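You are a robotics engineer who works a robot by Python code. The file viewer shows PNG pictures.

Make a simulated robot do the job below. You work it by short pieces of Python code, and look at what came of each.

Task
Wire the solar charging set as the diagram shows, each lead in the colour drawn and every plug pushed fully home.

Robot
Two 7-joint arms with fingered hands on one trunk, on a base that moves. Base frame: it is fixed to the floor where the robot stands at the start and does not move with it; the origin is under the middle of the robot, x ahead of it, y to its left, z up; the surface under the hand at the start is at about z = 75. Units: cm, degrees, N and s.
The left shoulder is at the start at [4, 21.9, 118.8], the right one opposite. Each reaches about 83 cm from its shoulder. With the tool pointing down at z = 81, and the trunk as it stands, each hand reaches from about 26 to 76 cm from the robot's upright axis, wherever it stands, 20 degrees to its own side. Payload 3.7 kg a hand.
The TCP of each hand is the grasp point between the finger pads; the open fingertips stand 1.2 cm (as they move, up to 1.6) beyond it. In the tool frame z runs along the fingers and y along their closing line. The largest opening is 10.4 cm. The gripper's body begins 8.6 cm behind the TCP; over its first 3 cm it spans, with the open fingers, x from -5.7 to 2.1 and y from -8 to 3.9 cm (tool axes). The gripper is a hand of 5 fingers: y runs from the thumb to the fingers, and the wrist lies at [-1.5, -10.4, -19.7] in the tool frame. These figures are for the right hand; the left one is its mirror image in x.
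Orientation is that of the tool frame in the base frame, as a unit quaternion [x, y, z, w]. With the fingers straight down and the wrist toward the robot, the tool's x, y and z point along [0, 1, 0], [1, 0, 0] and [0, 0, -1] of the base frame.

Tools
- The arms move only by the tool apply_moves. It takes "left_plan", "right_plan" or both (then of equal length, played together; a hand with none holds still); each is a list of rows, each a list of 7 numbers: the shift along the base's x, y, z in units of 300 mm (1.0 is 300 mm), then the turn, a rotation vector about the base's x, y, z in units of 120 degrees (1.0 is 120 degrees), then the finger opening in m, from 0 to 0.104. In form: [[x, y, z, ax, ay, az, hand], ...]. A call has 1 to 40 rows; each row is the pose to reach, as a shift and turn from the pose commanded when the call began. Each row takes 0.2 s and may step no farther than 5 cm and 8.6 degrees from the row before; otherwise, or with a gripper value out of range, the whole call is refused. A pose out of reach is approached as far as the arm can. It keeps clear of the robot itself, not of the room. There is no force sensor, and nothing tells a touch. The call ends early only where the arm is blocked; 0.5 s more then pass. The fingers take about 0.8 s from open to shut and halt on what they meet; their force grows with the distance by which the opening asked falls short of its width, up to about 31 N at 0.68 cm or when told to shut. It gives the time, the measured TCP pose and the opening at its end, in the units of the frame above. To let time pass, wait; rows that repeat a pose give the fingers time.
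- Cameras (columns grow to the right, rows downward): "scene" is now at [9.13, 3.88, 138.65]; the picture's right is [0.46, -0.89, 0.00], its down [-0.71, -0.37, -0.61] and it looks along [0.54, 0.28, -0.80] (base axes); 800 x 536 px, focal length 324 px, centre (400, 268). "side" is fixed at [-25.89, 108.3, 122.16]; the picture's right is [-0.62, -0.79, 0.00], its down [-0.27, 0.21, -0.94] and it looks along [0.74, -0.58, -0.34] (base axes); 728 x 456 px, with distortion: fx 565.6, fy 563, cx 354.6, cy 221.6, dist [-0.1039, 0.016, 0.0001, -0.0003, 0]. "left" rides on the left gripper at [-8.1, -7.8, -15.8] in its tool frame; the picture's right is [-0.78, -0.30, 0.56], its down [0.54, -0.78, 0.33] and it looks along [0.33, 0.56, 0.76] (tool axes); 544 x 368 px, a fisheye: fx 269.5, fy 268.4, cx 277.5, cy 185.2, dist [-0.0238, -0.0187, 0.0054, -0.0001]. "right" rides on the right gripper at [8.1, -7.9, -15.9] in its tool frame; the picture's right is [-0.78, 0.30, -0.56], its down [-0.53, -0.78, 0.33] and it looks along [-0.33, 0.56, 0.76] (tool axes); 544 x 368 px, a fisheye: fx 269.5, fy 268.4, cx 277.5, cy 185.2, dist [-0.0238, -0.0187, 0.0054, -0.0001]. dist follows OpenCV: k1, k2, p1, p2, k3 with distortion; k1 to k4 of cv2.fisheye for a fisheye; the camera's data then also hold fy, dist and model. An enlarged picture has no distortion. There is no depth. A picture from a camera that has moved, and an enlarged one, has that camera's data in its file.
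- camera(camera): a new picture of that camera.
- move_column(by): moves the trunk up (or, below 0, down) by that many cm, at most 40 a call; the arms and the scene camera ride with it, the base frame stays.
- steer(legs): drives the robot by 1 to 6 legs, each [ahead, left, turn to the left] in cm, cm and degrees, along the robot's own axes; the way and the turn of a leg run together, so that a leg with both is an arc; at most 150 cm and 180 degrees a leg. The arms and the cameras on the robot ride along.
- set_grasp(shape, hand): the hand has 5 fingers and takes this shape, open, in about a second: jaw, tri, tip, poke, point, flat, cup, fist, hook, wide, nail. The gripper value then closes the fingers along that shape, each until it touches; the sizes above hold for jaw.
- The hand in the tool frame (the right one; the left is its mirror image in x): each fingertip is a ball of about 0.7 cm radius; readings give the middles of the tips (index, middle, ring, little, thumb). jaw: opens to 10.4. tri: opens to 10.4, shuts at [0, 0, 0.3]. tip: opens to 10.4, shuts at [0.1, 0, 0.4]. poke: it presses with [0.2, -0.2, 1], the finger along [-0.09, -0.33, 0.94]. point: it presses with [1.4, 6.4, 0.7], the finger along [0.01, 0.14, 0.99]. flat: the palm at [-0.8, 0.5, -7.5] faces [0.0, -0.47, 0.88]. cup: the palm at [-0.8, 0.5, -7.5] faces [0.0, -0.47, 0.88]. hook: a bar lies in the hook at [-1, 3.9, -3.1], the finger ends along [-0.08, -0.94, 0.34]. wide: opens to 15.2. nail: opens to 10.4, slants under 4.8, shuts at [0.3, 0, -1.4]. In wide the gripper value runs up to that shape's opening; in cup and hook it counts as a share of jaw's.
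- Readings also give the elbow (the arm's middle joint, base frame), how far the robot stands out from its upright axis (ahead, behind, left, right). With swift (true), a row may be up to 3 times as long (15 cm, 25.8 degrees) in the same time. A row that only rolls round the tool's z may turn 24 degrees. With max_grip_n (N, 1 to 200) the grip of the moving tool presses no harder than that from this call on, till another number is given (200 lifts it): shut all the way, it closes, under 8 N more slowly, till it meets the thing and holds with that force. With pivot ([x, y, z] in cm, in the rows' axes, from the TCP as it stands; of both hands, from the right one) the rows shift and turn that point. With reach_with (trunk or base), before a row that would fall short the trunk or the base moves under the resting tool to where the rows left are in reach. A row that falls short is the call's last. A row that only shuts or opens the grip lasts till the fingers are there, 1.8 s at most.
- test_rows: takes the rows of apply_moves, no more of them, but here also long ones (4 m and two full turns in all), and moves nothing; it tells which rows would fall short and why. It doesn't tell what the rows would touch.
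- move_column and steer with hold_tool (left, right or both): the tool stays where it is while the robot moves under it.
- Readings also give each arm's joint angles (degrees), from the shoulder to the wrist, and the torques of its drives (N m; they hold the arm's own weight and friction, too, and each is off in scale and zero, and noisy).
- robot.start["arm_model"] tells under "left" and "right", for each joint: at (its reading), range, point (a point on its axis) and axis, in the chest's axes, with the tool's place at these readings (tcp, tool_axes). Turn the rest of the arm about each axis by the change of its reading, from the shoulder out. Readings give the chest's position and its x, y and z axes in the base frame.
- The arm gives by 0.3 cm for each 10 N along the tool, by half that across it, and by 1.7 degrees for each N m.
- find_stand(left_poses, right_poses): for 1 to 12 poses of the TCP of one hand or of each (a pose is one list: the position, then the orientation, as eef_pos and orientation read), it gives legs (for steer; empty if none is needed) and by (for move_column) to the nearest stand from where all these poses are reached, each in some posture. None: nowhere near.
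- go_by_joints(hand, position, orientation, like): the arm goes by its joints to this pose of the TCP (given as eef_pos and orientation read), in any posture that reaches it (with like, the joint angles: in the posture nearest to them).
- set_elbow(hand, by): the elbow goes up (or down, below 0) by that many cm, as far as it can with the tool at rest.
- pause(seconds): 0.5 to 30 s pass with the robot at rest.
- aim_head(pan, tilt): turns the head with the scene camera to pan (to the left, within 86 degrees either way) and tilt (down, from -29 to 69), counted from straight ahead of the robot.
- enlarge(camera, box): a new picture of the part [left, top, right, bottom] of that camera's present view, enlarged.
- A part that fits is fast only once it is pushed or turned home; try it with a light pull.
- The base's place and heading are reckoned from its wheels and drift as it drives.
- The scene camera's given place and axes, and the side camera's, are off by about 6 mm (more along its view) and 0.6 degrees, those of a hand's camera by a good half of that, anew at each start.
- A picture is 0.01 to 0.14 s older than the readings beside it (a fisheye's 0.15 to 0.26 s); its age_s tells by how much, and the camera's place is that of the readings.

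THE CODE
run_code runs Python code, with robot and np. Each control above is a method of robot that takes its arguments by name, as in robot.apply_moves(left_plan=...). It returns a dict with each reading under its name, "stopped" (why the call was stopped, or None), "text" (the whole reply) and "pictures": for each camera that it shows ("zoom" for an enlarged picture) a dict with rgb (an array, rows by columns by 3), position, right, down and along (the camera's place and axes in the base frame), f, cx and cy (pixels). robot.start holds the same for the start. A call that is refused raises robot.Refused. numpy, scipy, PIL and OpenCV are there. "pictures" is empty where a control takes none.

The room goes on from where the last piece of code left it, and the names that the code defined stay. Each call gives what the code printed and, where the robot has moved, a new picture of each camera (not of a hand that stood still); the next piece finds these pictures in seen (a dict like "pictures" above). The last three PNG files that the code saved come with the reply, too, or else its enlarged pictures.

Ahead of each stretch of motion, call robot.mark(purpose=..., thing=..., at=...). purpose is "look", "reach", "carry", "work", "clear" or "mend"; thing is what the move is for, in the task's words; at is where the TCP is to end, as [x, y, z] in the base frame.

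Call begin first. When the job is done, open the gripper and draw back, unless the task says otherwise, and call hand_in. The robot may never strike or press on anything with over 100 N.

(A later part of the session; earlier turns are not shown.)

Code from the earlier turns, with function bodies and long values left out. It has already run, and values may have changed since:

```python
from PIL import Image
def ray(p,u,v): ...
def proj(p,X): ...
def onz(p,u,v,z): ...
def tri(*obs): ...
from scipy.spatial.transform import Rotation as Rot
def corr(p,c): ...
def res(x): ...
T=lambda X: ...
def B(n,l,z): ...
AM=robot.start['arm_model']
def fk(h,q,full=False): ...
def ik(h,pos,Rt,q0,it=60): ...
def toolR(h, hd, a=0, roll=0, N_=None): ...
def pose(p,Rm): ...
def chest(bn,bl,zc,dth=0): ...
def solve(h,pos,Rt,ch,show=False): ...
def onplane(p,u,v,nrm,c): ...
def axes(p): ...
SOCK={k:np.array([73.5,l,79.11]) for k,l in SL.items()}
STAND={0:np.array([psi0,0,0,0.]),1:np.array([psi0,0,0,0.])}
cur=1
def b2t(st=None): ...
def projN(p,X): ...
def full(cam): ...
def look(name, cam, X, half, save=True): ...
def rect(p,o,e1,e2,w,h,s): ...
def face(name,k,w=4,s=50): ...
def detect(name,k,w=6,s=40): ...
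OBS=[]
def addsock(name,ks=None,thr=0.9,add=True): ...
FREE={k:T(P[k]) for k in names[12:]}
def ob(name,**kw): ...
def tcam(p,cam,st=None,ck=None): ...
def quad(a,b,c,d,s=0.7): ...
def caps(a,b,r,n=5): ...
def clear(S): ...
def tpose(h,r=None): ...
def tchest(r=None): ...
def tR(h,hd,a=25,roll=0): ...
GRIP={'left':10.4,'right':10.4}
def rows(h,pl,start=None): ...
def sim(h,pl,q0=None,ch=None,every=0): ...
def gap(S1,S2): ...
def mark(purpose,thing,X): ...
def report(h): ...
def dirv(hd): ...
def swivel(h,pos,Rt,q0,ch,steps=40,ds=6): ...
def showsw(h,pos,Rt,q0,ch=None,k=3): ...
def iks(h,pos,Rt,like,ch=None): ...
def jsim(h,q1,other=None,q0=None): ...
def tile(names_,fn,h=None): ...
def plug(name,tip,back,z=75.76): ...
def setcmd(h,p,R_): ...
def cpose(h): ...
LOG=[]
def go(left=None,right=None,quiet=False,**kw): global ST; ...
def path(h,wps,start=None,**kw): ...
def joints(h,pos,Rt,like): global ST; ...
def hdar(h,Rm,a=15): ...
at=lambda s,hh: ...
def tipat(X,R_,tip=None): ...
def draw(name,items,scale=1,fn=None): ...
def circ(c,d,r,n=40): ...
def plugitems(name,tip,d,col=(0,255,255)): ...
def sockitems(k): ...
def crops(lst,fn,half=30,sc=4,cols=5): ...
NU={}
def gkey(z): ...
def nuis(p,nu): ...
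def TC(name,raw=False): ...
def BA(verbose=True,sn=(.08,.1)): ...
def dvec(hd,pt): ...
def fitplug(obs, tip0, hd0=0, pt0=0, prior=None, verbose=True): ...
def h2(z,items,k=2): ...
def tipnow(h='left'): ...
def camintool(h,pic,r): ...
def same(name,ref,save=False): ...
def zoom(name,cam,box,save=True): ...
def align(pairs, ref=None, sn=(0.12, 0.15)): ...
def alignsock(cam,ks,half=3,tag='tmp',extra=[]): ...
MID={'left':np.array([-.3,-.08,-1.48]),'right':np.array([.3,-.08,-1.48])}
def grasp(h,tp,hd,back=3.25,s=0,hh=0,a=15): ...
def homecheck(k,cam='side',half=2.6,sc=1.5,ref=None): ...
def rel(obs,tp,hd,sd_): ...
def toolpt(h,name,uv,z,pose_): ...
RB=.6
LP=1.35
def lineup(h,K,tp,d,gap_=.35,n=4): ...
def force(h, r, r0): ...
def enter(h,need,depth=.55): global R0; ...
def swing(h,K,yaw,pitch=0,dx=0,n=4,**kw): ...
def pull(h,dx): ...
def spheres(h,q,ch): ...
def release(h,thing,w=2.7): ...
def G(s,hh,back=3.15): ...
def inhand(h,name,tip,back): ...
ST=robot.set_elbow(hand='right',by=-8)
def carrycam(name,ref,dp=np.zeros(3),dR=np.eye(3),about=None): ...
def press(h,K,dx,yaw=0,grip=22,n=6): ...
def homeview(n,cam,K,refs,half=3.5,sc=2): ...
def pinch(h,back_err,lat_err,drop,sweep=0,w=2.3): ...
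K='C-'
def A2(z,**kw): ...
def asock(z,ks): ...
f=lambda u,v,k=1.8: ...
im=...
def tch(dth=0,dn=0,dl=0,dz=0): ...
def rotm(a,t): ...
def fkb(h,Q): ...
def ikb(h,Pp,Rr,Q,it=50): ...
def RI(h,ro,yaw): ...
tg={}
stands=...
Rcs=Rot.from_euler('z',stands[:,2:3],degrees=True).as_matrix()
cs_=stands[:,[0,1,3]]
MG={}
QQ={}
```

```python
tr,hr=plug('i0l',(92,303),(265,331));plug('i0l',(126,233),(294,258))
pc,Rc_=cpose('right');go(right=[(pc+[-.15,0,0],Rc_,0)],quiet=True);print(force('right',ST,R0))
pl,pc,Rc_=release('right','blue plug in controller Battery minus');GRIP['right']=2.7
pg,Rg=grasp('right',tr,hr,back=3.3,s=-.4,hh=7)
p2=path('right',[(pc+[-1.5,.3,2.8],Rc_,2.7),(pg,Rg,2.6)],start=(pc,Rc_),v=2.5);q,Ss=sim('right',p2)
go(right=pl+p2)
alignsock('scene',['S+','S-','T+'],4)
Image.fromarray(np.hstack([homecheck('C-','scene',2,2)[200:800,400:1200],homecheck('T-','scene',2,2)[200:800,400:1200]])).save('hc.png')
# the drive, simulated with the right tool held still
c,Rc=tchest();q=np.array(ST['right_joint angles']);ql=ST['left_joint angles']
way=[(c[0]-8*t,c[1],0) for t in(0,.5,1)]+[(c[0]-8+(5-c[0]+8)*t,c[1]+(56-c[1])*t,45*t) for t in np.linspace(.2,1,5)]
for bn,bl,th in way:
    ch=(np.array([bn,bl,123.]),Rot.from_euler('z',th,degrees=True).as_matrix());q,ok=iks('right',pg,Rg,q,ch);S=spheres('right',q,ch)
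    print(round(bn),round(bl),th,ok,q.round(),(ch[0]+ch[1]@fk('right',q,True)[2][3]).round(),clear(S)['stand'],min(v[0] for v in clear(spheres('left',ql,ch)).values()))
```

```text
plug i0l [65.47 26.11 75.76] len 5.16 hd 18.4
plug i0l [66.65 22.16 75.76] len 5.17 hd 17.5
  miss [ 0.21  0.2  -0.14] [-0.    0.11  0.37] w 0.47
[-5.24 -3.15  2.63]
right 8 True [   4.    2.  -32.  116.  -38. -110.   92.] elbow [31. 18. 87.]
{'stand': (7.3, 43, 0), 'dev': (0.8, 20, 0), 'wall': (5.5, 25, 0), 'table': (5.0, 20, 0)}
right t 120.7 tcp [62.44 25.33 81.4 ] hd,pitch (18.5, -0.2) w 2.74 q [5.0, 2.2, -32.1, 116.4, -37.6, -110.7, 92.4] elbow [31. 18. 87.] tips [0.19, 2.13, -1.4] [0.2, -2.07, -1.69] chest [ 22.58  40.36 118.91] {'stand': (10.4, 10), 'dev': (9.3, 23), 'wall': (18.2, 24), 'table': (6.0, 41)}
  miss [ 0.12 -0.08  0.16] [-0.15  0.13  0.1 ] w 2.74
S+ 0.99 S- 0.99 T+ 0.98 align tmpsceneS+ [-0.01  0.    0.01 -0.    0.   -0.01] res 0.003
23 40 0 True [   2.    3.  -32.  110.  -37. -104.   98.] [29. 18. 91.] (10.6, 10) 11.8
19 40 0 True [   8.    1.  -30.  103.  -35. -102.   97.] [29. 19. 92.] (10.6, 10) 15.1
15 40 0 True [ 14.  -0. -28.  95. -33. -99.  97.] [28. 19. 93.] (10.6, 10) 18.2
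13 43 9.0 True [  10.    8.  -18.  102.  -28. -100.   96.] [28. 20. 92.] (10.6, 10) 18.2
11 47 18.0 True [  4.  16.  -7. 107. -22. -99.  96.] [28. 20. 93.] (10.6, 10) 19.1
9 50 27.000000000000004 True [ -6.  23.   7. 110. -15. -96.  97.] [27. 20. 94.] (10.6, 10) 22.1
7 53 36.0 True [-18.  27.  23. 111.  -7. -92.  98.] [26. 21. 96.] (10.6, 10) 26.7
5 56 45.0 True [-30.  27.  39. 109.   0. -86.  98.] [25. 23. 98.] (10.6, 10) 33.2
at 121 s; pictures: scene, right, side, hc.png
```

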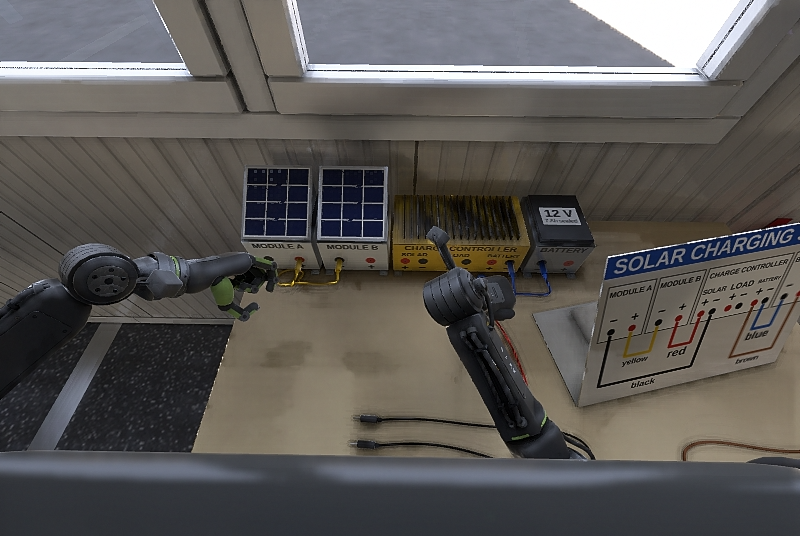

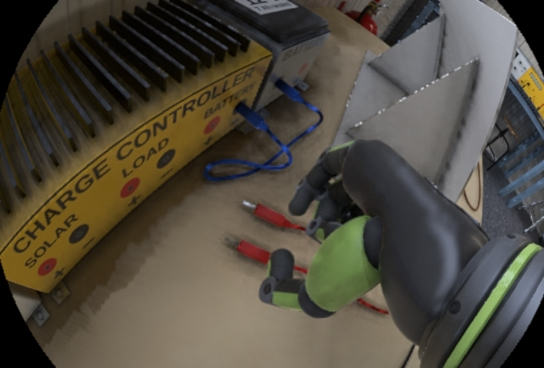

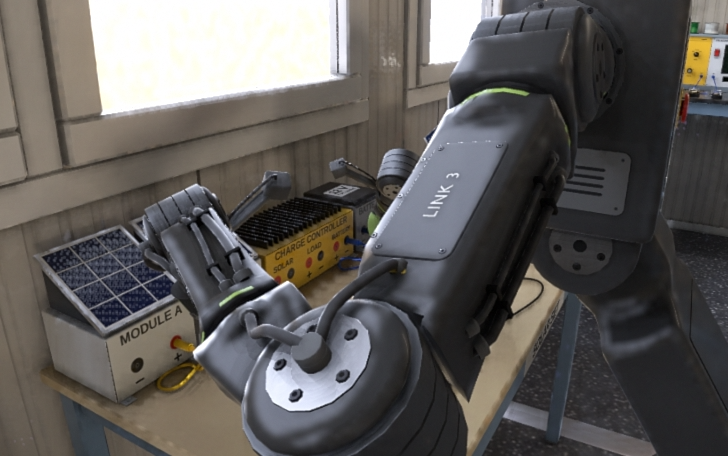

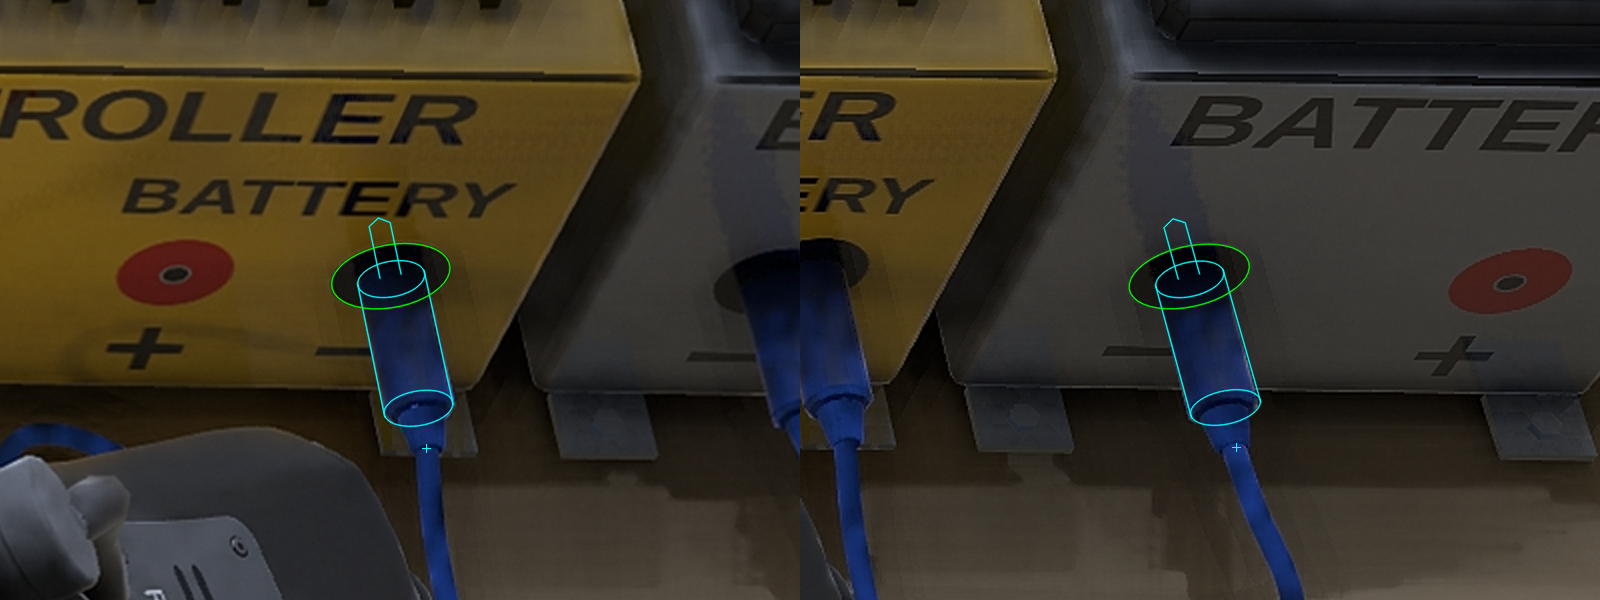

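```python
import inspect
names=['look','zoom','full','TC','projN','ray','onz','tri','detect','addsock','ob','BA','align','alignsock','asock','A2','carrycam','crops','tile','draw','plugitems','sockitems','homecheck','homeview','plug','fitplug','rel','inhand','tR','RI','tipat','grasp','pinch','dirv','hdar','tpose','cpose','setcmd','tchest','tch','b2t','path','rows','sim','spheres','clear','gap','iks','ik','fk','go','joints','report','mark','lineup','enter','press','swing','pull','force','release']
a=robot.camera(camera='scene')['pictures']['scene']['rgb'];b=robot.camera(camera='side')['pictures']['side']['rgb']
Image.fromarray(a).save('now_scene.png');Image.fromarray(b).save('now_side.png')
```

```text
at 121 s; pictures: now_scene.png, now_side.png
```

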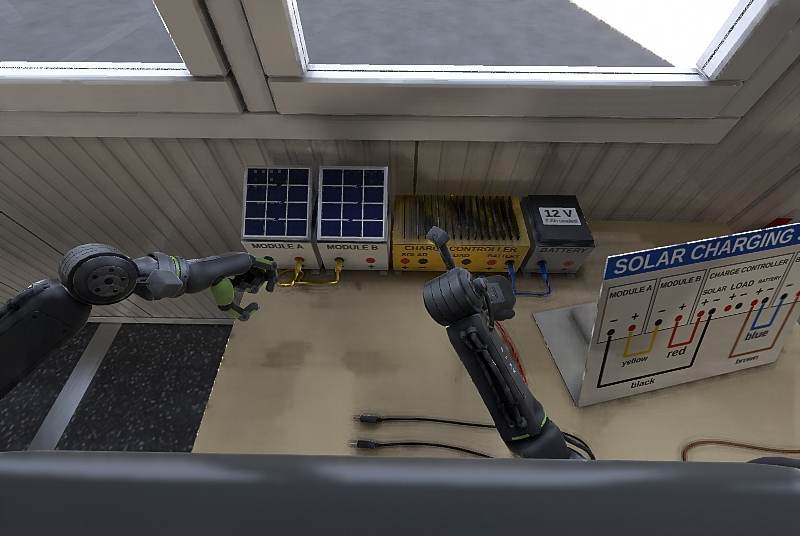

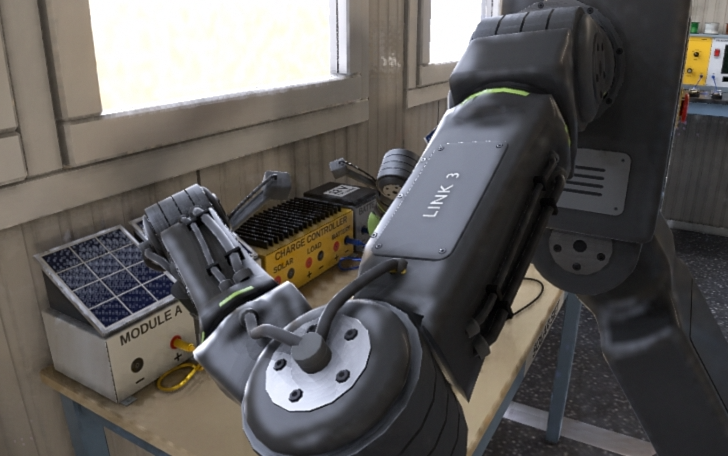

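```python
def arcleg(x0,th0,x1,th1):
    th=np.radians(th1-th0);d_=Rot.from_euler('z',-th0,degrees=True).as_matrix()[:2,:2]@(np.array(x1,float)-np.array(x0,float))
    M=np.eye(2) if abs(th)<1e-6 else np.array([[np.sin(th)/th,-(1-np.cos(th))/th],[(1-np.cos(th))/th,np.sin(th)/th]])
    return [float(x) for x in np.r_[np.linalg.solve(M,d_),th1-th0]]
def tbase():
    Rm,t=b2t();x=ST['robot x, y, heading'];return (Rm@[x[0],x[1],0]+t)[:2],x[2]-STAND[cur][0]
xb,thb=tbase();print(xb,thb)
x1=xb-8*dirv(thb)[:2];legs=[[-8.,0,0],arcleg(x1,thb,(5,56),45)];print(legs)
mark('reach','red lead, first plug',cpose('right')[0])
ST=robot.move_column(by=4.2,hold_tool='right');LOG.append(ST);print(ST['stopped']);report('right')
ST=robot.steer(legs=legs,hold_tool='right');LOG.append(ST);print(ST['stopped'],ST['text'][:300]);report('right');report('left');print(tbase())
```

```text
[22.49 40.37] 0.34630094674994893
[[-8.0, 0, 0], [-2.78217195231696, 18.591759960782664, 44.65369905325005]]
None
right t 122.0 tcp [62.48 25.27 81.37] hd,pitch (18.4, -0.3) w 2.74 q [2.4, 3.4, -32.2, 111.0, -36.5, -104.3, 97.6] elbow [29. 18. 91.] tips [0.19, 2.13, -1.4] [0.2, -2.07, -1.69] chest [ 22.55  40.3  122.99] {'stand': (10.2, 10), 'dev': (9.4, 23), 'wall': (18.2, 24), 'table': (7.6, 20)}
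None t: 130.6
left_eef_pos: [-19.8, 96.34, 92.05]
left_orientation: [0.418, 0.882, -0.094, 0.197]
left_width: 2.68
left_shape: nail
left_fingertips: [[-0.23, 2.15, -1.39], [0.78, -0.43, -4.71], [2.54, -0.74, -5.63], [3.69, -0.88, -6.15], [-0.27, -2.1, -1.51]]
left_joint angles: [-7.7, 64.3, -5.6, 122.4, 
right t 130.6 tcp [61.66 23.54 81.35] hd,pitch (16.7, 0.1) w 2.74 q [-28.9, 25.1, 40.2, 109.2, -0.5, -85.5, 95.8] elbow [24. 23. 98.] tips [0.19, 2.13, -1.4] [0.2, -2.07, -1.69] chest [  5.31  55.76 123.07] {'stand': (8.5, 10), 'dev': (10.2, 23), 'wall': (18.7, 24), 'table': (7.6, 20)}
left t 130.6 tcp [15.33 97.33 92.2 ] hd,pitch (-71.0, 10.2) w 2.68 q [-7.7, 64.3, -5.6, 122.4, 80.6, -52.7, 9.5] elbow [-26.  96. 109.] tips [-0.23, 2.15, -1.39] [-0.27, -2.1, -1.51] chest [  5.31  55.76 123.07] {'stand': (87.2, 49), 'dev': (60.1, 23), 'wall': (65.0, 23), 'table': (32.2, 23)}
(array([ 5.42, 55.98]), np.float64(43.146300946749946))
at 131 s; pictures: scene, right, left, side
```

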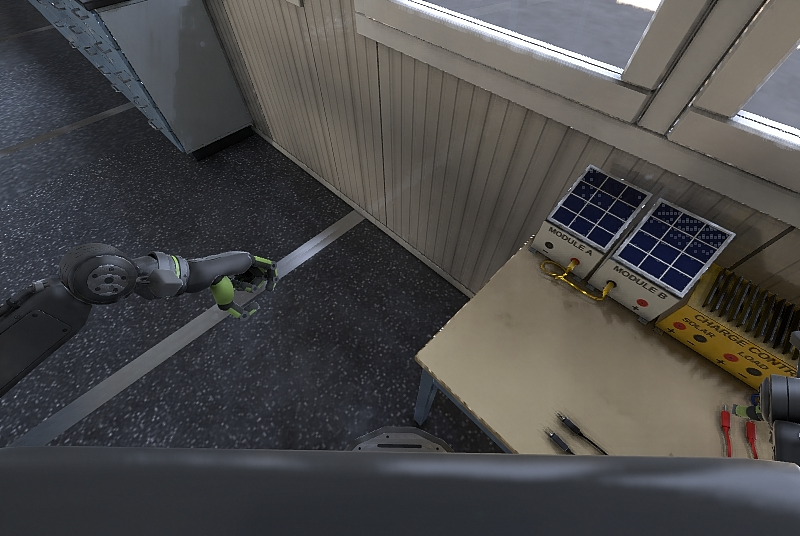

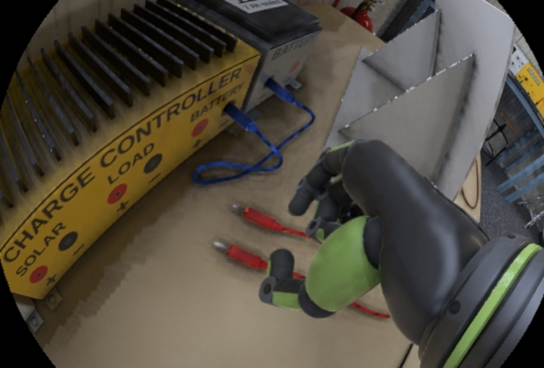

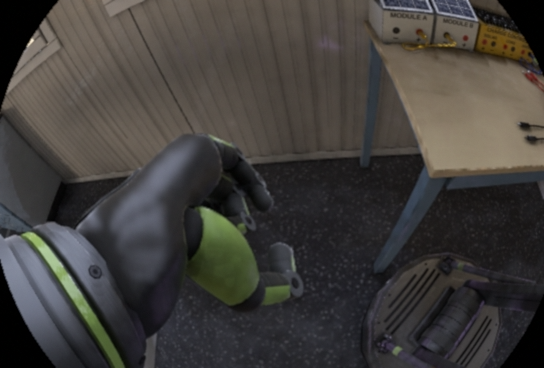

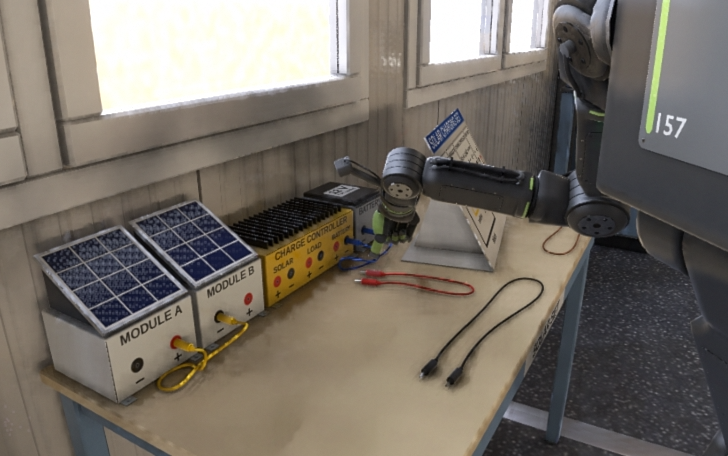

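```python
mark('look','sockets and red lead',tpose('right')[0])
ST=robot.aim_head(pan=-58,tilt=46);LOG.append(ST)
STAND[2]=STAND[1].copy();cur=2
for nm,X in (('s2a',SOCK['A+']+[0,3,0]),('s2b',SOCK['B+']+[0,-3,0]),('s2c',SOCK['L+']+[0,-3,0])):
    look(nm,'scene',X,11,False);addsock(nm,add=False)
for nm,X in (('r2a',SOCK['S-']),('r2b',SOCK['L-'])):
    look(nm,'right',X,8,False);addsock(nm,add=False)
tile(['s2a','s2b'],'t1');tile(['r2a','r2b'],'t2')
```

```text
s2a A- 0.98 [ 0.   -0.89  0.2 ] | 
s2b B+ 0.987 [ 0.   -0.84 -0.12] | s2b S+ 0.991 [ 0.   -0.88 -0.23] | s2b S- 0.987 [ 0.   -0.9  -0.29] | s2b L+ 0.99 [ 0.   -0.95 -0.37] | 
s2c S+ 0.988 [ 0.   -0.87 -0.24] | s2c S- 0.974 [ 0.   -0.89 -0.3 ] | s2c L+ 0.989 [ 0.   -0.95 -0.38] | 
r2a S+ 0.976 [ 0.   -0.52 -0.31] | r2a S- 0.978 [ 0.   -0.57 -0.41] | r2a L+ 0.969 [ 0.   -0.72 -0.57] | r2a L- 0.967 [ 0.   -0.87 -0.68] | 
r2b S- 0.983 [ 0.   -0.58 -0.39] | r2b L+ 0.983 [ 0.   -0.72 -0.53] | r2b L- 0.975 [ 0.   -0.87 -0.64] | r2b C+ 0.941 [ 0.   -1.13 -0.79] |
at 132 s; pictures: scene, side, t1.png, t2.png
```

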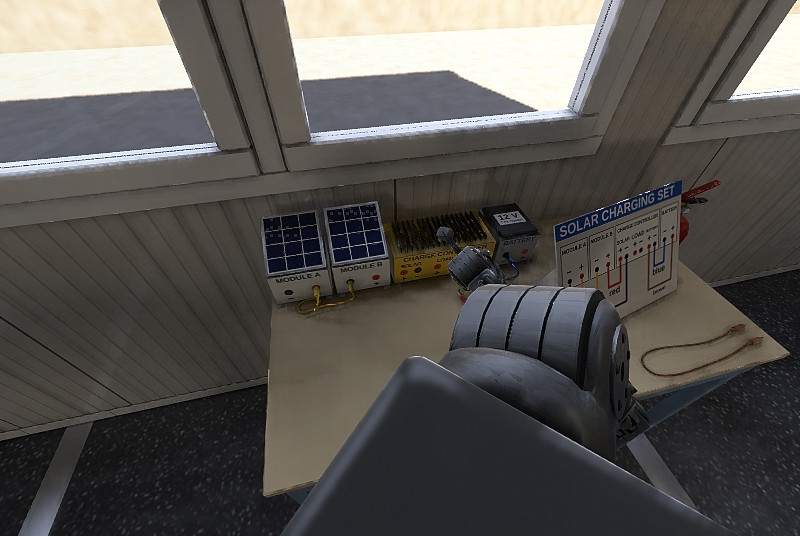

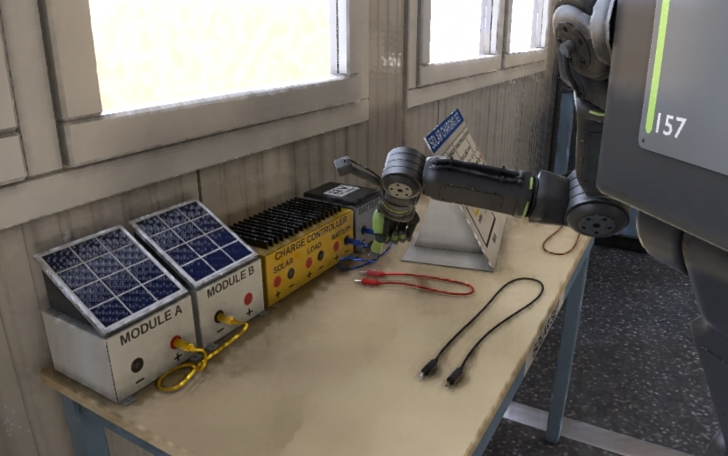

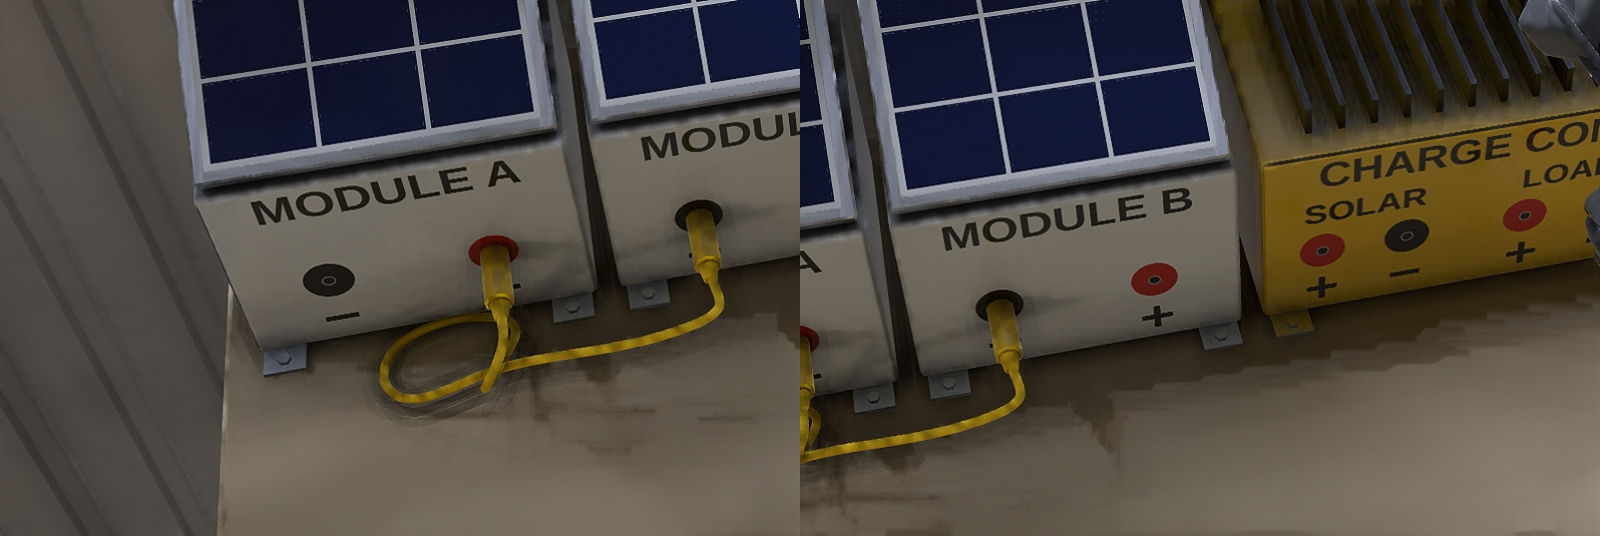

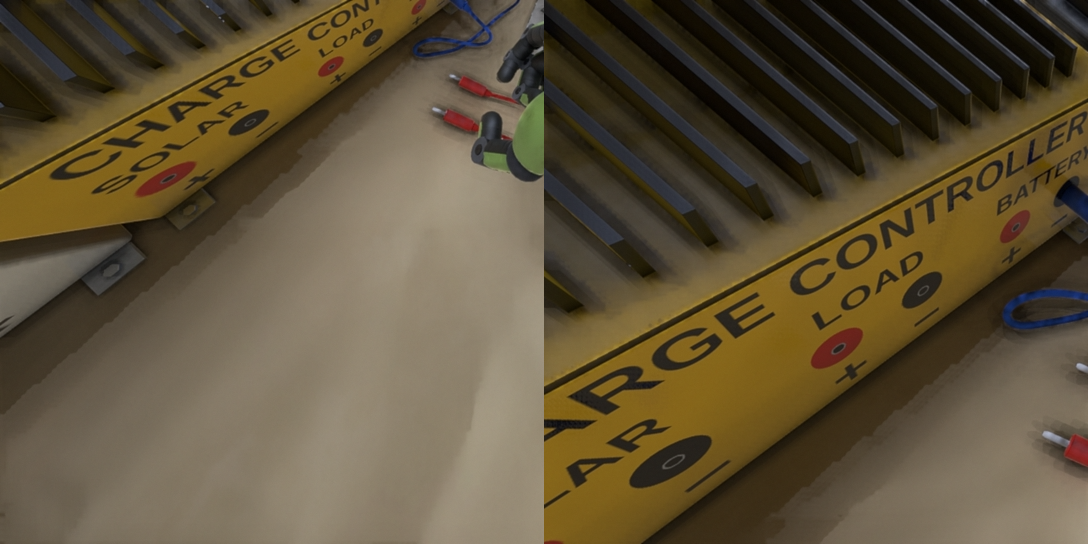

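```python
for nm in ('s2a','s2b','s2c','r2a','r2b'):addsock(nm)
crops([('s2a',284,357),('s2a',573,307),('s2a',648,292),('s2b',74,397),('s2b',150,383),('s2b',421,335),('s2b',492,324),('r2a',112,270),('r2a',189,208)],'t3',half=20,sc=6)
FREE0={k_:v_.copy() for k_,v_ in FREE.items()}
ob('s2a',bA2=(573,307),bB1=(648,292));ob('s2b',bA2=(74,397),bB1=(150,383),bB2=(421,335),bC1=(492,324));ob('r2a',bB2=(112,270),bC1=(189,208))
BA();print({k_:v_ for k_,v_ in FREE.items() if k_[0]=='b'})
```

```text
s2a A- 0.98 [ 0.   -0.89  0.2 ] | 
s2b B+ 0.987 [ 0.   -0.84 -0.12] | s2b S+ 0.991 [ 0.   -0.88 -0.23] | s2b S- 0.987 [ 0.   -0.9  -0.29] | s2b L+ 0.99 [ 0.   -0.95 -0.37] | 
s2c S+ 0.988 [ 0.   -0.87 -0.24] | s2c S- 0.974 [ 0.   -0.89 -0.3 ] | s2c L+ 0.989 [ 0.   -0.95 -0.38] | 
r2a S+ 0.976 [ 0.   -0.52 -0.31] | r2a S- 0.978 [ 0.   -0.57 -0.41] | r2a L+ 0.969 [ 0.   -0.72 -0.57] | r2a L- 0.967 [ 0.   -0.87 -0.68] | 
r2b S- 0.983 [ 0.   -0.58 -0.39] | r2b L+ 0.983 [ 0.   -0.72 -0.53] | r2b L- 0.975 [ 0.   -0.87 -0.64] | r2b C+ 0.941 [ 0.   -1.13 -0.79] | 
scene [ 0.52  0.53 -0.51  0.23 -0.54 -0.6 ] +- [0.09 0.15 0.11 0.1  0.07 0.07]
side [-0.39 -0.51  0.04  0.17  0.06  0.36] +- [0.2  0.15 0.12 0.06 0.1  0.08]
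left [-0.16  0.19  0.05  0.29  0.17  0.08] +- [0.07 0.07 0.11 0.08 0.08 0.08]
right [-0.43 -0.23  0.22 -0.15  0.04  0.  ] +- [0.07 0.09 0.11 0.09 0.09 0.09]
{0: array([20.81, -0.03, -0.17,  0.11]), 1: array([20.26,  0.54,  0.09,  0.11]), 2: array([19.57,  1.15, -0.04,  0.11])} rms 0.42
{'scB': 0.08, 'sdr': 0.08, 'lfR': 0.14, 'rt0': 0.43, 'scY': 0.09, 'scK': 0.05, 'r1p': 0.09, 'l1p': 0.13, 'a3': 0.05, 'a7': 0.12, 'a2j': 0.07, 's2b': 0.07, 'r2a': 0.09}
{'bA2': array([72.69, 60.49, 75.48]), 'bB1': array([72.7 , 57.09, 75.49]), 'bB2': array([72.69, 44.46, 75.49]), 'bC2': array([72.77, 14.41, 75.4 ]), 'bT1': array([72.75, 10.94, 75.41]), 'bT2': array([72.71,  0.83, 75.5 ]), 'bC1': array([72.82, 41.09, 75.27])}
at 132 s; pictures: t3.png
```

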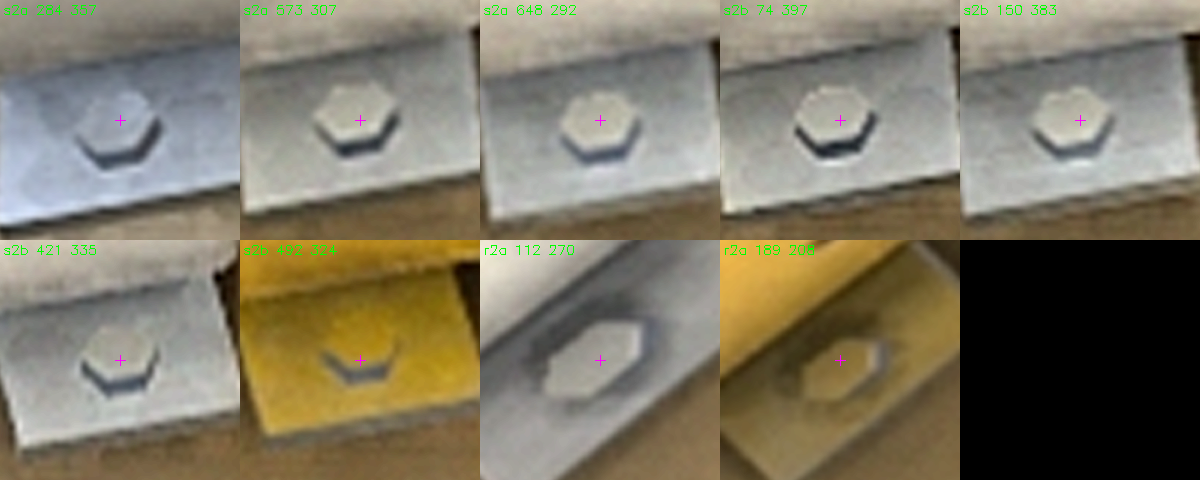

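```python
OBS[:]=[o_ for o_ in OBS if not(o_[0] in('s2a','s2b','r2a') and o_[1][0]=='b')]
ob('s2a',bA2=(572.2,305.8),bB1=(647.8,292));ob('s2b',bA2=(73,396.2),bB1=(148.7,382.2),bB2=(420.8,333.7),bC1=(491.8,321));ob('r2a',bB2=(111,270),bC1=(188.2,209.3))
BA();print({k_:v_ for k_,v_ in FREE.items() if k_[0]=='b'})
print('bA1',onz(TC('s2a'),283.5,357,75.49))
for k_ in FREE:
    if k_[0]=='b':FREE[k_][[0,2]]=72.71,75.49
FREE['bA1x']=None;del FREE['bA1x']
for h_ in('left','right'):setcmd(h_,*tpose(h_))
report('right');print(tbase())
look('r2p','right',tr-[2,1.5,0],6.5);look('d2p','side',tr-[3,2,-2],9)
```

```text
scene [ 0.52  0.53 -0.51  0.22 -0.54 -0.61] +- [0.09 0.15 0.11 0.1  0.07 0.07]
side [-0.38 -0.49  0.04  0.17  0.05  0.36] +- [0.2  0.15 0.12 0.06 0.1  0.08]
left [-0.16  0.19  0.05  0.29  0.17  0.08] +- [0.07 0.07 0.11 0.08 0.08 0.08]
right [-0.43 -0.22  0.23 -0.15  0.04  0.  ] +- [0.07 0.09 0.11 0.09 0.09 0.09]
{0: array([20.82, -0.04, -0.17,  0.12]), 1: array([20.27,  0.54,  0.1 ,  0.12]), 2: array([19.55,  1.18, -0.06,  0.12])} rms 0.39
{'scB': 0.08, 'sdr': 0.08, 'lfR': 0.14, 'rt0': 0.43, 'scY': 0.09, 'r1p': 0.09, 'l1p': 0.13, 'a3': 0.05, 'a7': 0.12, 'a2j': 0.07}
{'bA2': array([72.7 , 60.5 , 75.49]), 'bB1': array([72.71, 57.1 , 75.49]), 'bB2': array([72.7 , 44.47, 75.5 ]), 'bC2': array([72.77, 14.41, 75.41]), 'bT1': array([72.75, 10.94, 75.42]), 'bT2': array([72.71,  0.83, 75.51]), 'bC1': array([72.72, 41.09, 75.49])}
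bA1 [72.73 73.13 75.49]
right t 132.2 tcp [61.99 24.13 81.34] hd,pitch (17.4, 0.2) w 2.74 q [-28.9, 25.1, 40.2, 109.2, -0.5, -85.5, 95.8] elbow [25. 23. 98.] tips [0.19, 2.13, -1.4] [0.2, -2.07, -1.69] chest [  5.25  55.66 123.04] {'stand': (9.2, 10), 'dev': (9.8, 23), 'wall': (18.4, 24), 'table': (7.6, 20)}
(array([ 5.36, 55.87]), np.float64(43.84868873060597))
at 132 s; pictures: r2p.png, d2p.png
```

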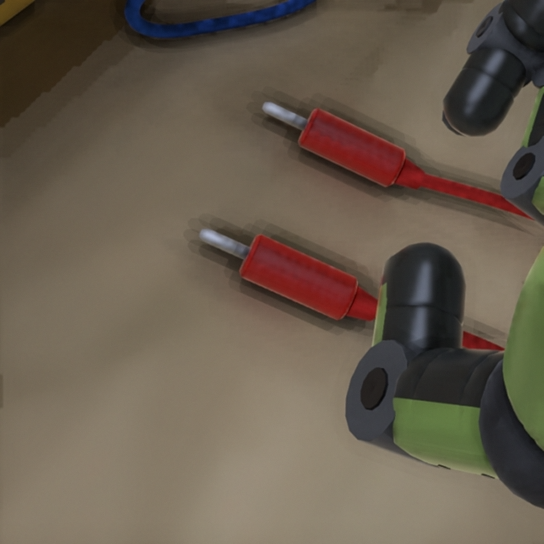

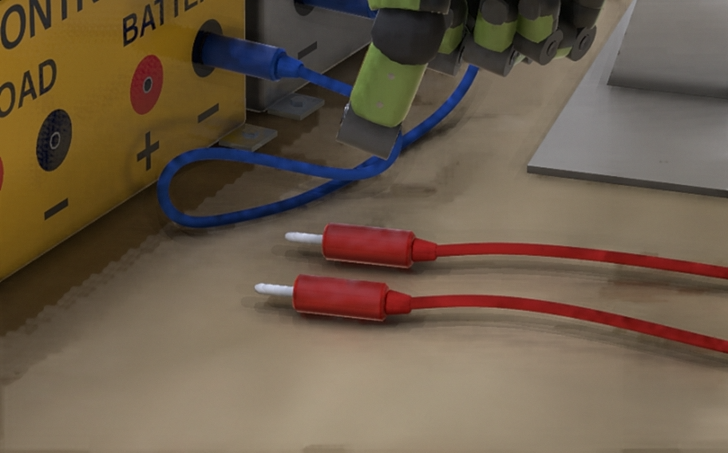

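```python
print(NU[gkey('r2p')])
t1,h1=plug('r2p',(200.5,233),(421,177) if False else (376,309)) 
t1b,h1b=plug('d2p',(255,288),(411,304))
t2,h2=plug('r2p',(263.5,106),(422,178));t2b,h2b=plug('d2p',(285,236),(437,251))
print(tri((TC('r2p'),200.5,233),(TC('d2p'),255,288)),tri((TC('r2p'),263.5,106),(TC('d2p'),285,236)))
print(onz(TC('r2p',True),200.5,233,75.76),tr,hr,MID)
pg,Rg=grasp('right',tr,hr,back=3.3,s=-.4,hh=1.6);print(pg)
pl=path('right',[(pg,Rg,2.5)],v=2.5);print(len(pl));q,S=sim('right',pl)
pp=pg-[0,0,1.55]-.6*Rg[:,1]
Rm_=RI('right',15,22);Rf=RI('right',15,-5)
pm=tipat(SOCK['B+']+[-3.3,-1.2,.2],Rm_);pf=tipat(SOCK['B+']+[1.35,0,0],Rf)
pl=path('right',[(pp+[-.5,.5,3],Rg,0),(tipat([67,38,81],Rm_),Rm_,0),(pm,Rm_,0),(tipat(SOCK['B+']-[.35,0,0],Rf),Rf,0),(pf,Rf,0)],start=(pp,Rg))
q2,S=sim('right',pl,q,every=2)
```

```text
[ 0.   -0.06  0.   -0.05 -0.   -0.04]
plug r2p [65.5  26.05 75.76] len 5.13 hd 17.4
plug d2p [65.46 26.12 75.76] len 5.16 hd 17.0
plug r2p [66.65 22.14 75.76] len 5.13 hd 17.6
plug d2p [66.66 22.15 75.76] len 5.19 hd 17.0
(array([65.51, 26.04, 75.72]), [0.0, 0.0]) (array([66.66, 22.14, 75.76]), [0.01, 0.01])
[65.5  26.13 75.76] [65.47 26.11 75.76] 18.403006110132534 {'left': array([-0.3 , -0.08, -1.48]), 'right': array([ 0.3 , -0.08, -1.48])}
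[62.32 25.41 75.84]
5
right 4 True [-26.  23.  34. 101.  -6. -78.  99.] elbow [25. 25. 96.]
{'stand': (9.9, 10, 0), 'dev': (9.4, 23, 4), 'wall': (18.4, 24, 1), 'table': (2.0, 20, 4)}
right 0 True [-26.  22.  34. 103.  -6. -80. 100.] elbow [24. 25. 96.]
right 2 True [-24.  22.  34. 108.   0. -83.  98.] elbow [25. 26. 96.]
right 4 True [-16.  22.  30. 108.   3. -85.  99.] elbow [28. 29. 95.]
right 6 True [ -6.  21.  21. 100.  -4. -86. 103.] elbow [31. 33. 94.]
right 8 True [  4.  19.  18.  93.  -9. -93. 109.] elbow [34. 37. 93.]
right 10 True [  13.   17.   18.   84.  -14. -100.  117.] elbow [37. 41. 94.]
right 12 True [  19.   18.   18.   77.  -15. -100.  119.] elbow [39. 43. 95.]
{'stand': (12.6, 10, 0), 'dev': (0.6, 20, 12), 'wall': (5.1, 25, 12), 'table': (2.7, 20, 0)}
at 132 s; pictures: none, as the robot has not moved
```

```python
tr=np.array([65.5,26.1,75.76]);hr=17.3
pg,Rg=grasp('right',tr,hr,back=3.3,s=-.4,hh=1.6)
mark('reach','red lead, first plug',pg-[0,0,1.55])
pc,Rc_=cpose('right')
go(right=path('right',[(pc*.25+pg*.75+[0,0,.7],Rg,2.55),(pg,Rg,2.5)],v=2.5))
look('r2h','right',tr-2.5*dirv(hr)+[0,0,.8],4.5);look('d2h','side',tr-3*dirv(hr)+[0,0,1.5],5)
```

```text
right t 134.4 tcp [62.51 25.49 75.96] hd,pitch (17.4, 0.2) w 2.45 q [-25.3, 23.0, 34.3, 100.5, -5.8, -78.3, 99.6] elbow [25. 25. 96.] tips [0.21, 1.97, -1.4] [0.28, -2.02, -1.47] chest [  5.25  55.68 123.08] {'stand': (12.3, 10), 'dev': (9.3, 23), 'wall': (18.2, 25), 'table': (2.2, 20)}
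  miss [0.16 0.04 0.11] [ 0.07 -0.14  0.1 ] w 2.45
at 134 s; pictures: scene, right, side, r2h.png, d2h.png
```

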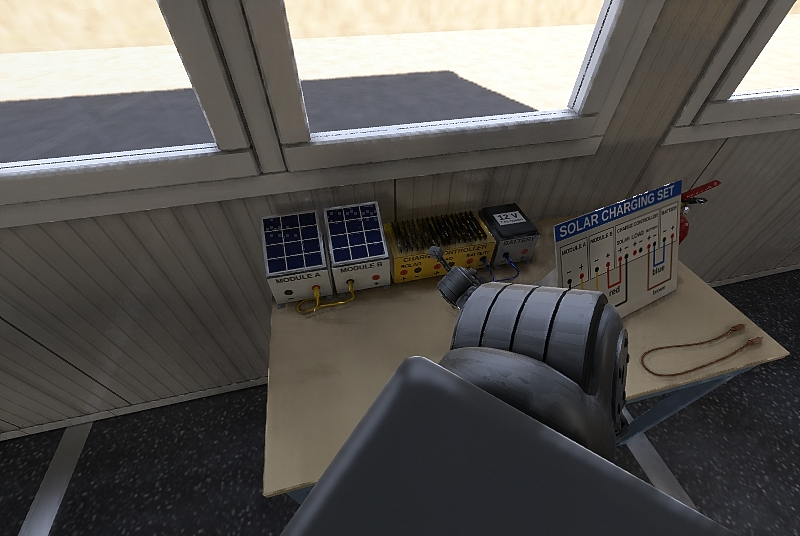

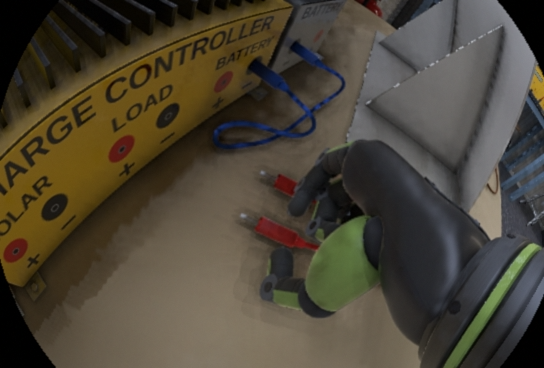

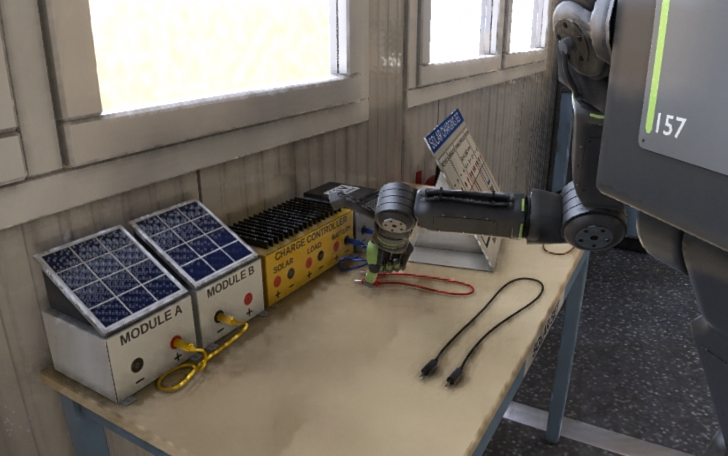

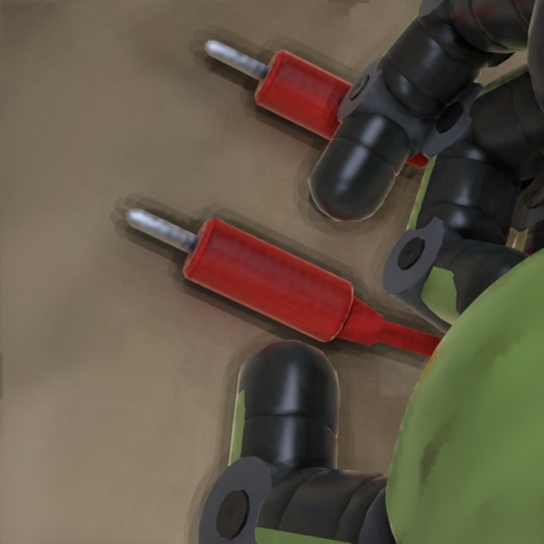

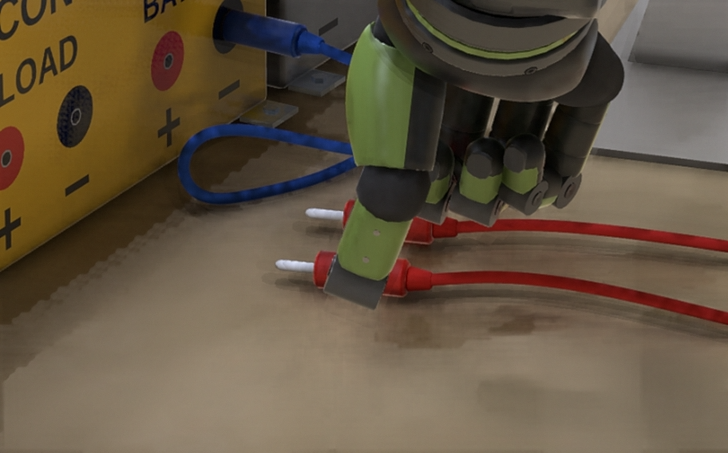

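```python
def handfix(h,name):
    # true pose of the hand from its aligned camera
    a=TC(name);raw=TC(name,True);p_,R_=tpose(h);dR=axes(a)@axes(raw).T
    return a['position']+dR@(p_-raw['position']),dR@R_
ex=[('r2h',np.array([65.5,26.08,75.75]),np.array([126.,213])),('r2h',np.array([66.66,22.14,75.75]),np.array([205.5,44.5]))]
alignsock('right',['S+','S-','L+','L-','C+'],3,extra=ex)
ph,Rh=handfix('right','r2h');print(ph,hdar('right',Rh),cpose('right')[0],tpose('right')[0])
e=ph-pg;print('back err',-(e@dirv(hr)),'lat err',e@Rg[:,1],'z',e[2])
```

```text
S+ 0.98 S- 0.98 L+ 0.98 L- 0.98 C+ 0.97 align r2h [-0.09 -0.1  -0.02  0.01  0.12 -0.08] res 0.024
[62.37 25.4  75.94] (17.3, 0.0) [62.34 25.45 75.84] [62.51 25.49 75.96]
back err -0.011880357837396213 lat err 0.061427232166464917 z 0.09413427770232374
at 134 s; pictures: 521_zoom.png, 523_zoom.png, 525_zoom.png
```

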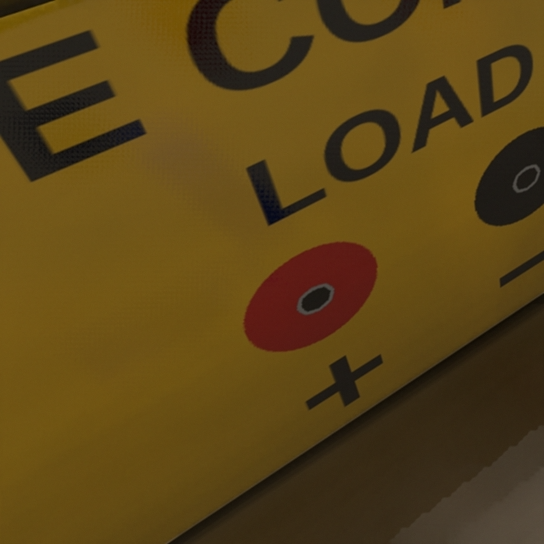

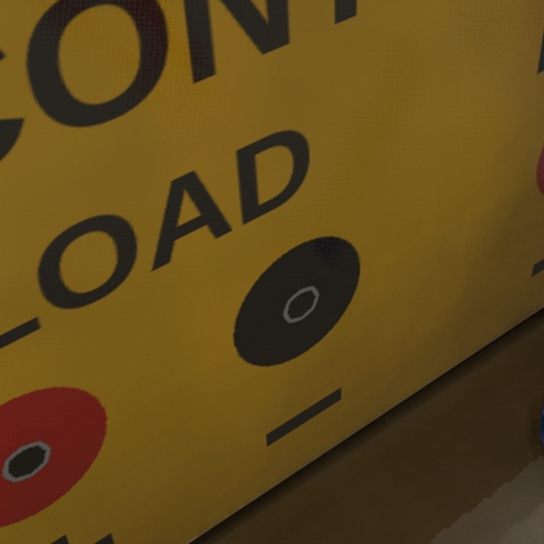

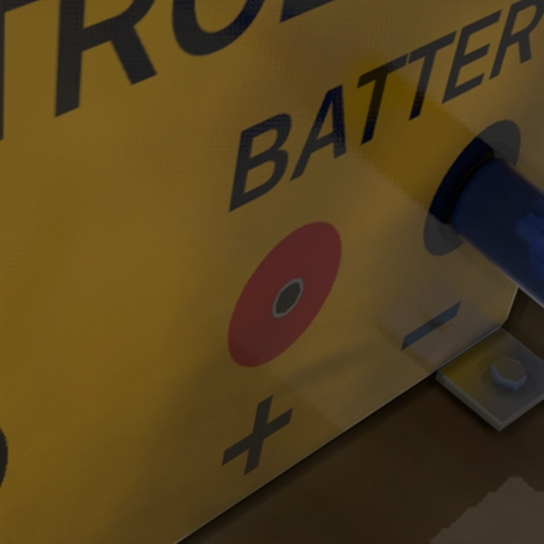

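```python
pinch('right',-.01,.06,1.6,sweep=.6)
look('r2g','right',tr-2.5*dirv(hr)+[0,0,.5],4.5);look('d2g','side',tr-3*dirv(hr)+[0,0,1.5],5)
```

```text
right t 136.0 tcp [62.02 26.16 74.57] hd,pitch (17.4, 0.2) w 0.91 q [-24.5, 21.7, 32.9, 98.6, -7.7, -76.4, 100.7] elbow [25. 26. 96.] tips [0.37, 1.01, -1.26] [0.28, -1.32, -1.52] chest [  5.24  55.76 123.06] {'stand': (13.2, 10), 'dev': (9.6, 23), 'wall': (18.8, 25), 'table': (0.7, 20)}
  miss [-0.15  0.17  0.32] [ 0.07 -0.14  0.1 ] w 0.91
at 136 s; pictures: scene, right, side, r2g.png, d2g.png
```

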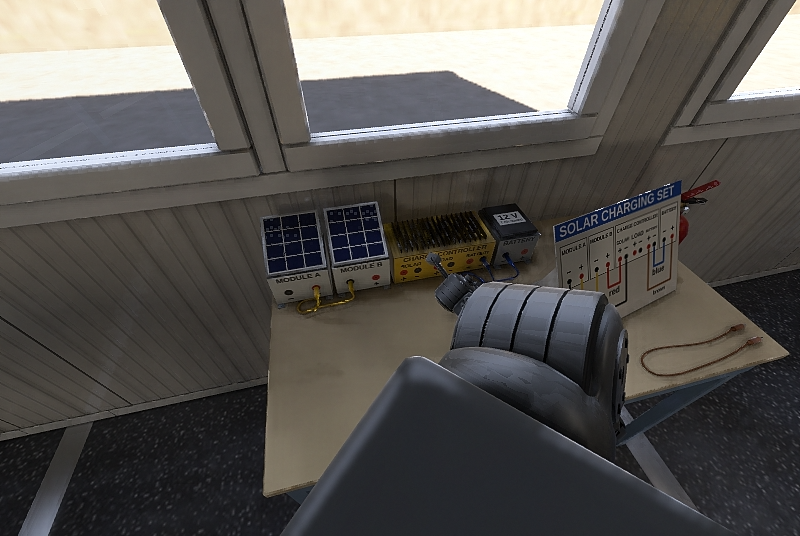

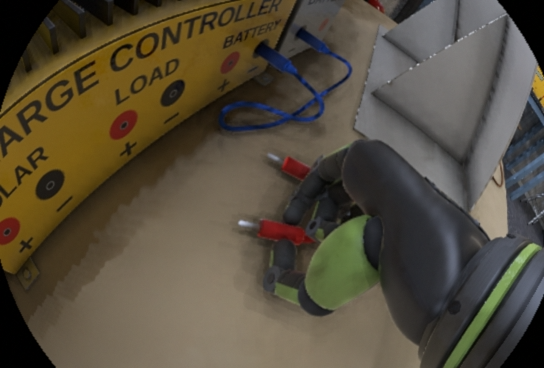

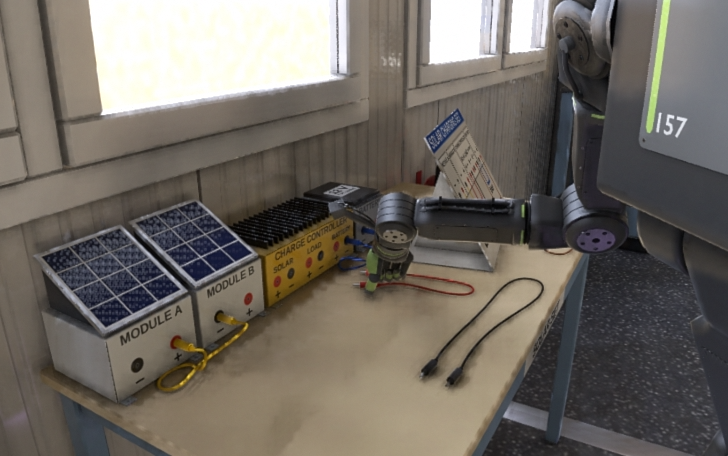

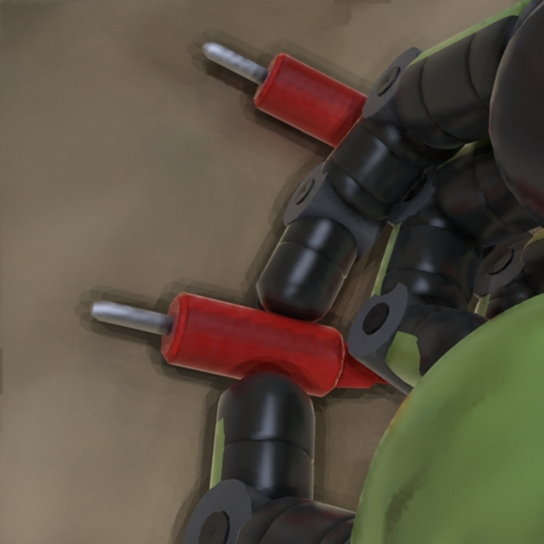

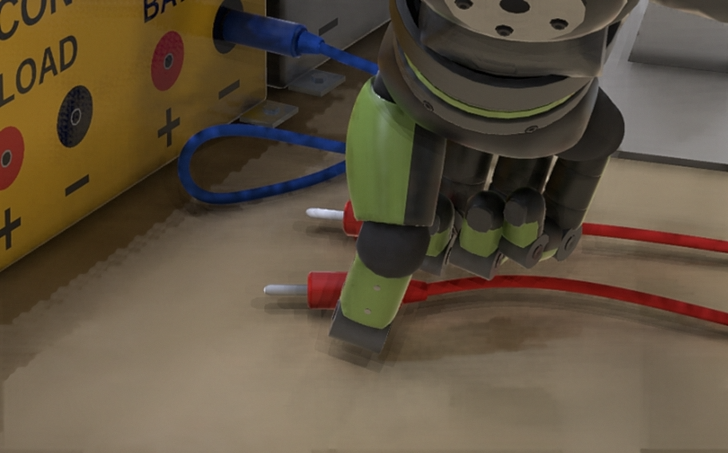

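```python
alignsock('right',['S+','S-','L+','L-','C+'],3,extra=[('r2g',np.array([66.66,22.14,75.75]),np.array([203.,46.5]))])
tp,d=fitplug([('r2g','pt',0,92,309),('d2g','pt',0,264,290),('r2g','e',RB,200,293.5),('r2g','e',RB,180,365),('r2g','e',RB,325,326),('r2g','e',RB,320,395),('d2g','e',RB,315,272),('d2g','e',RB,315,309),('d2g','pt',5.1,427,292)],tr,25,0)
ph,Rh=handfix('right','r2g');print(ph,Rh.T@(tp-ph),Rh.T@d)
draw('r2g',plugitems('r2g',tp,d),1,'o1');draw('d2g',plugitems('d2g',tp,d),1,'o2')
```

```text
S+ 0.92 S- 0.99 L+ 0.98 L- 0.98 C+ 0.98 align r2g [-0.12 -0.23 -0.03  0.34  0.04  0.04] res 0.058
tip [64.82 27.85 75.73] hd,pitch [29.81  0.57] rscale 1.004 +- [0.02 0.02 0.03 0.56 0.85] maxres 1.9
[61.9  26.03 74.49] [ 3.54 -0.87 -0.32] [ 0.94 -0.21  0.25]
at 136 s; pictures: o1.png, o2.png
```

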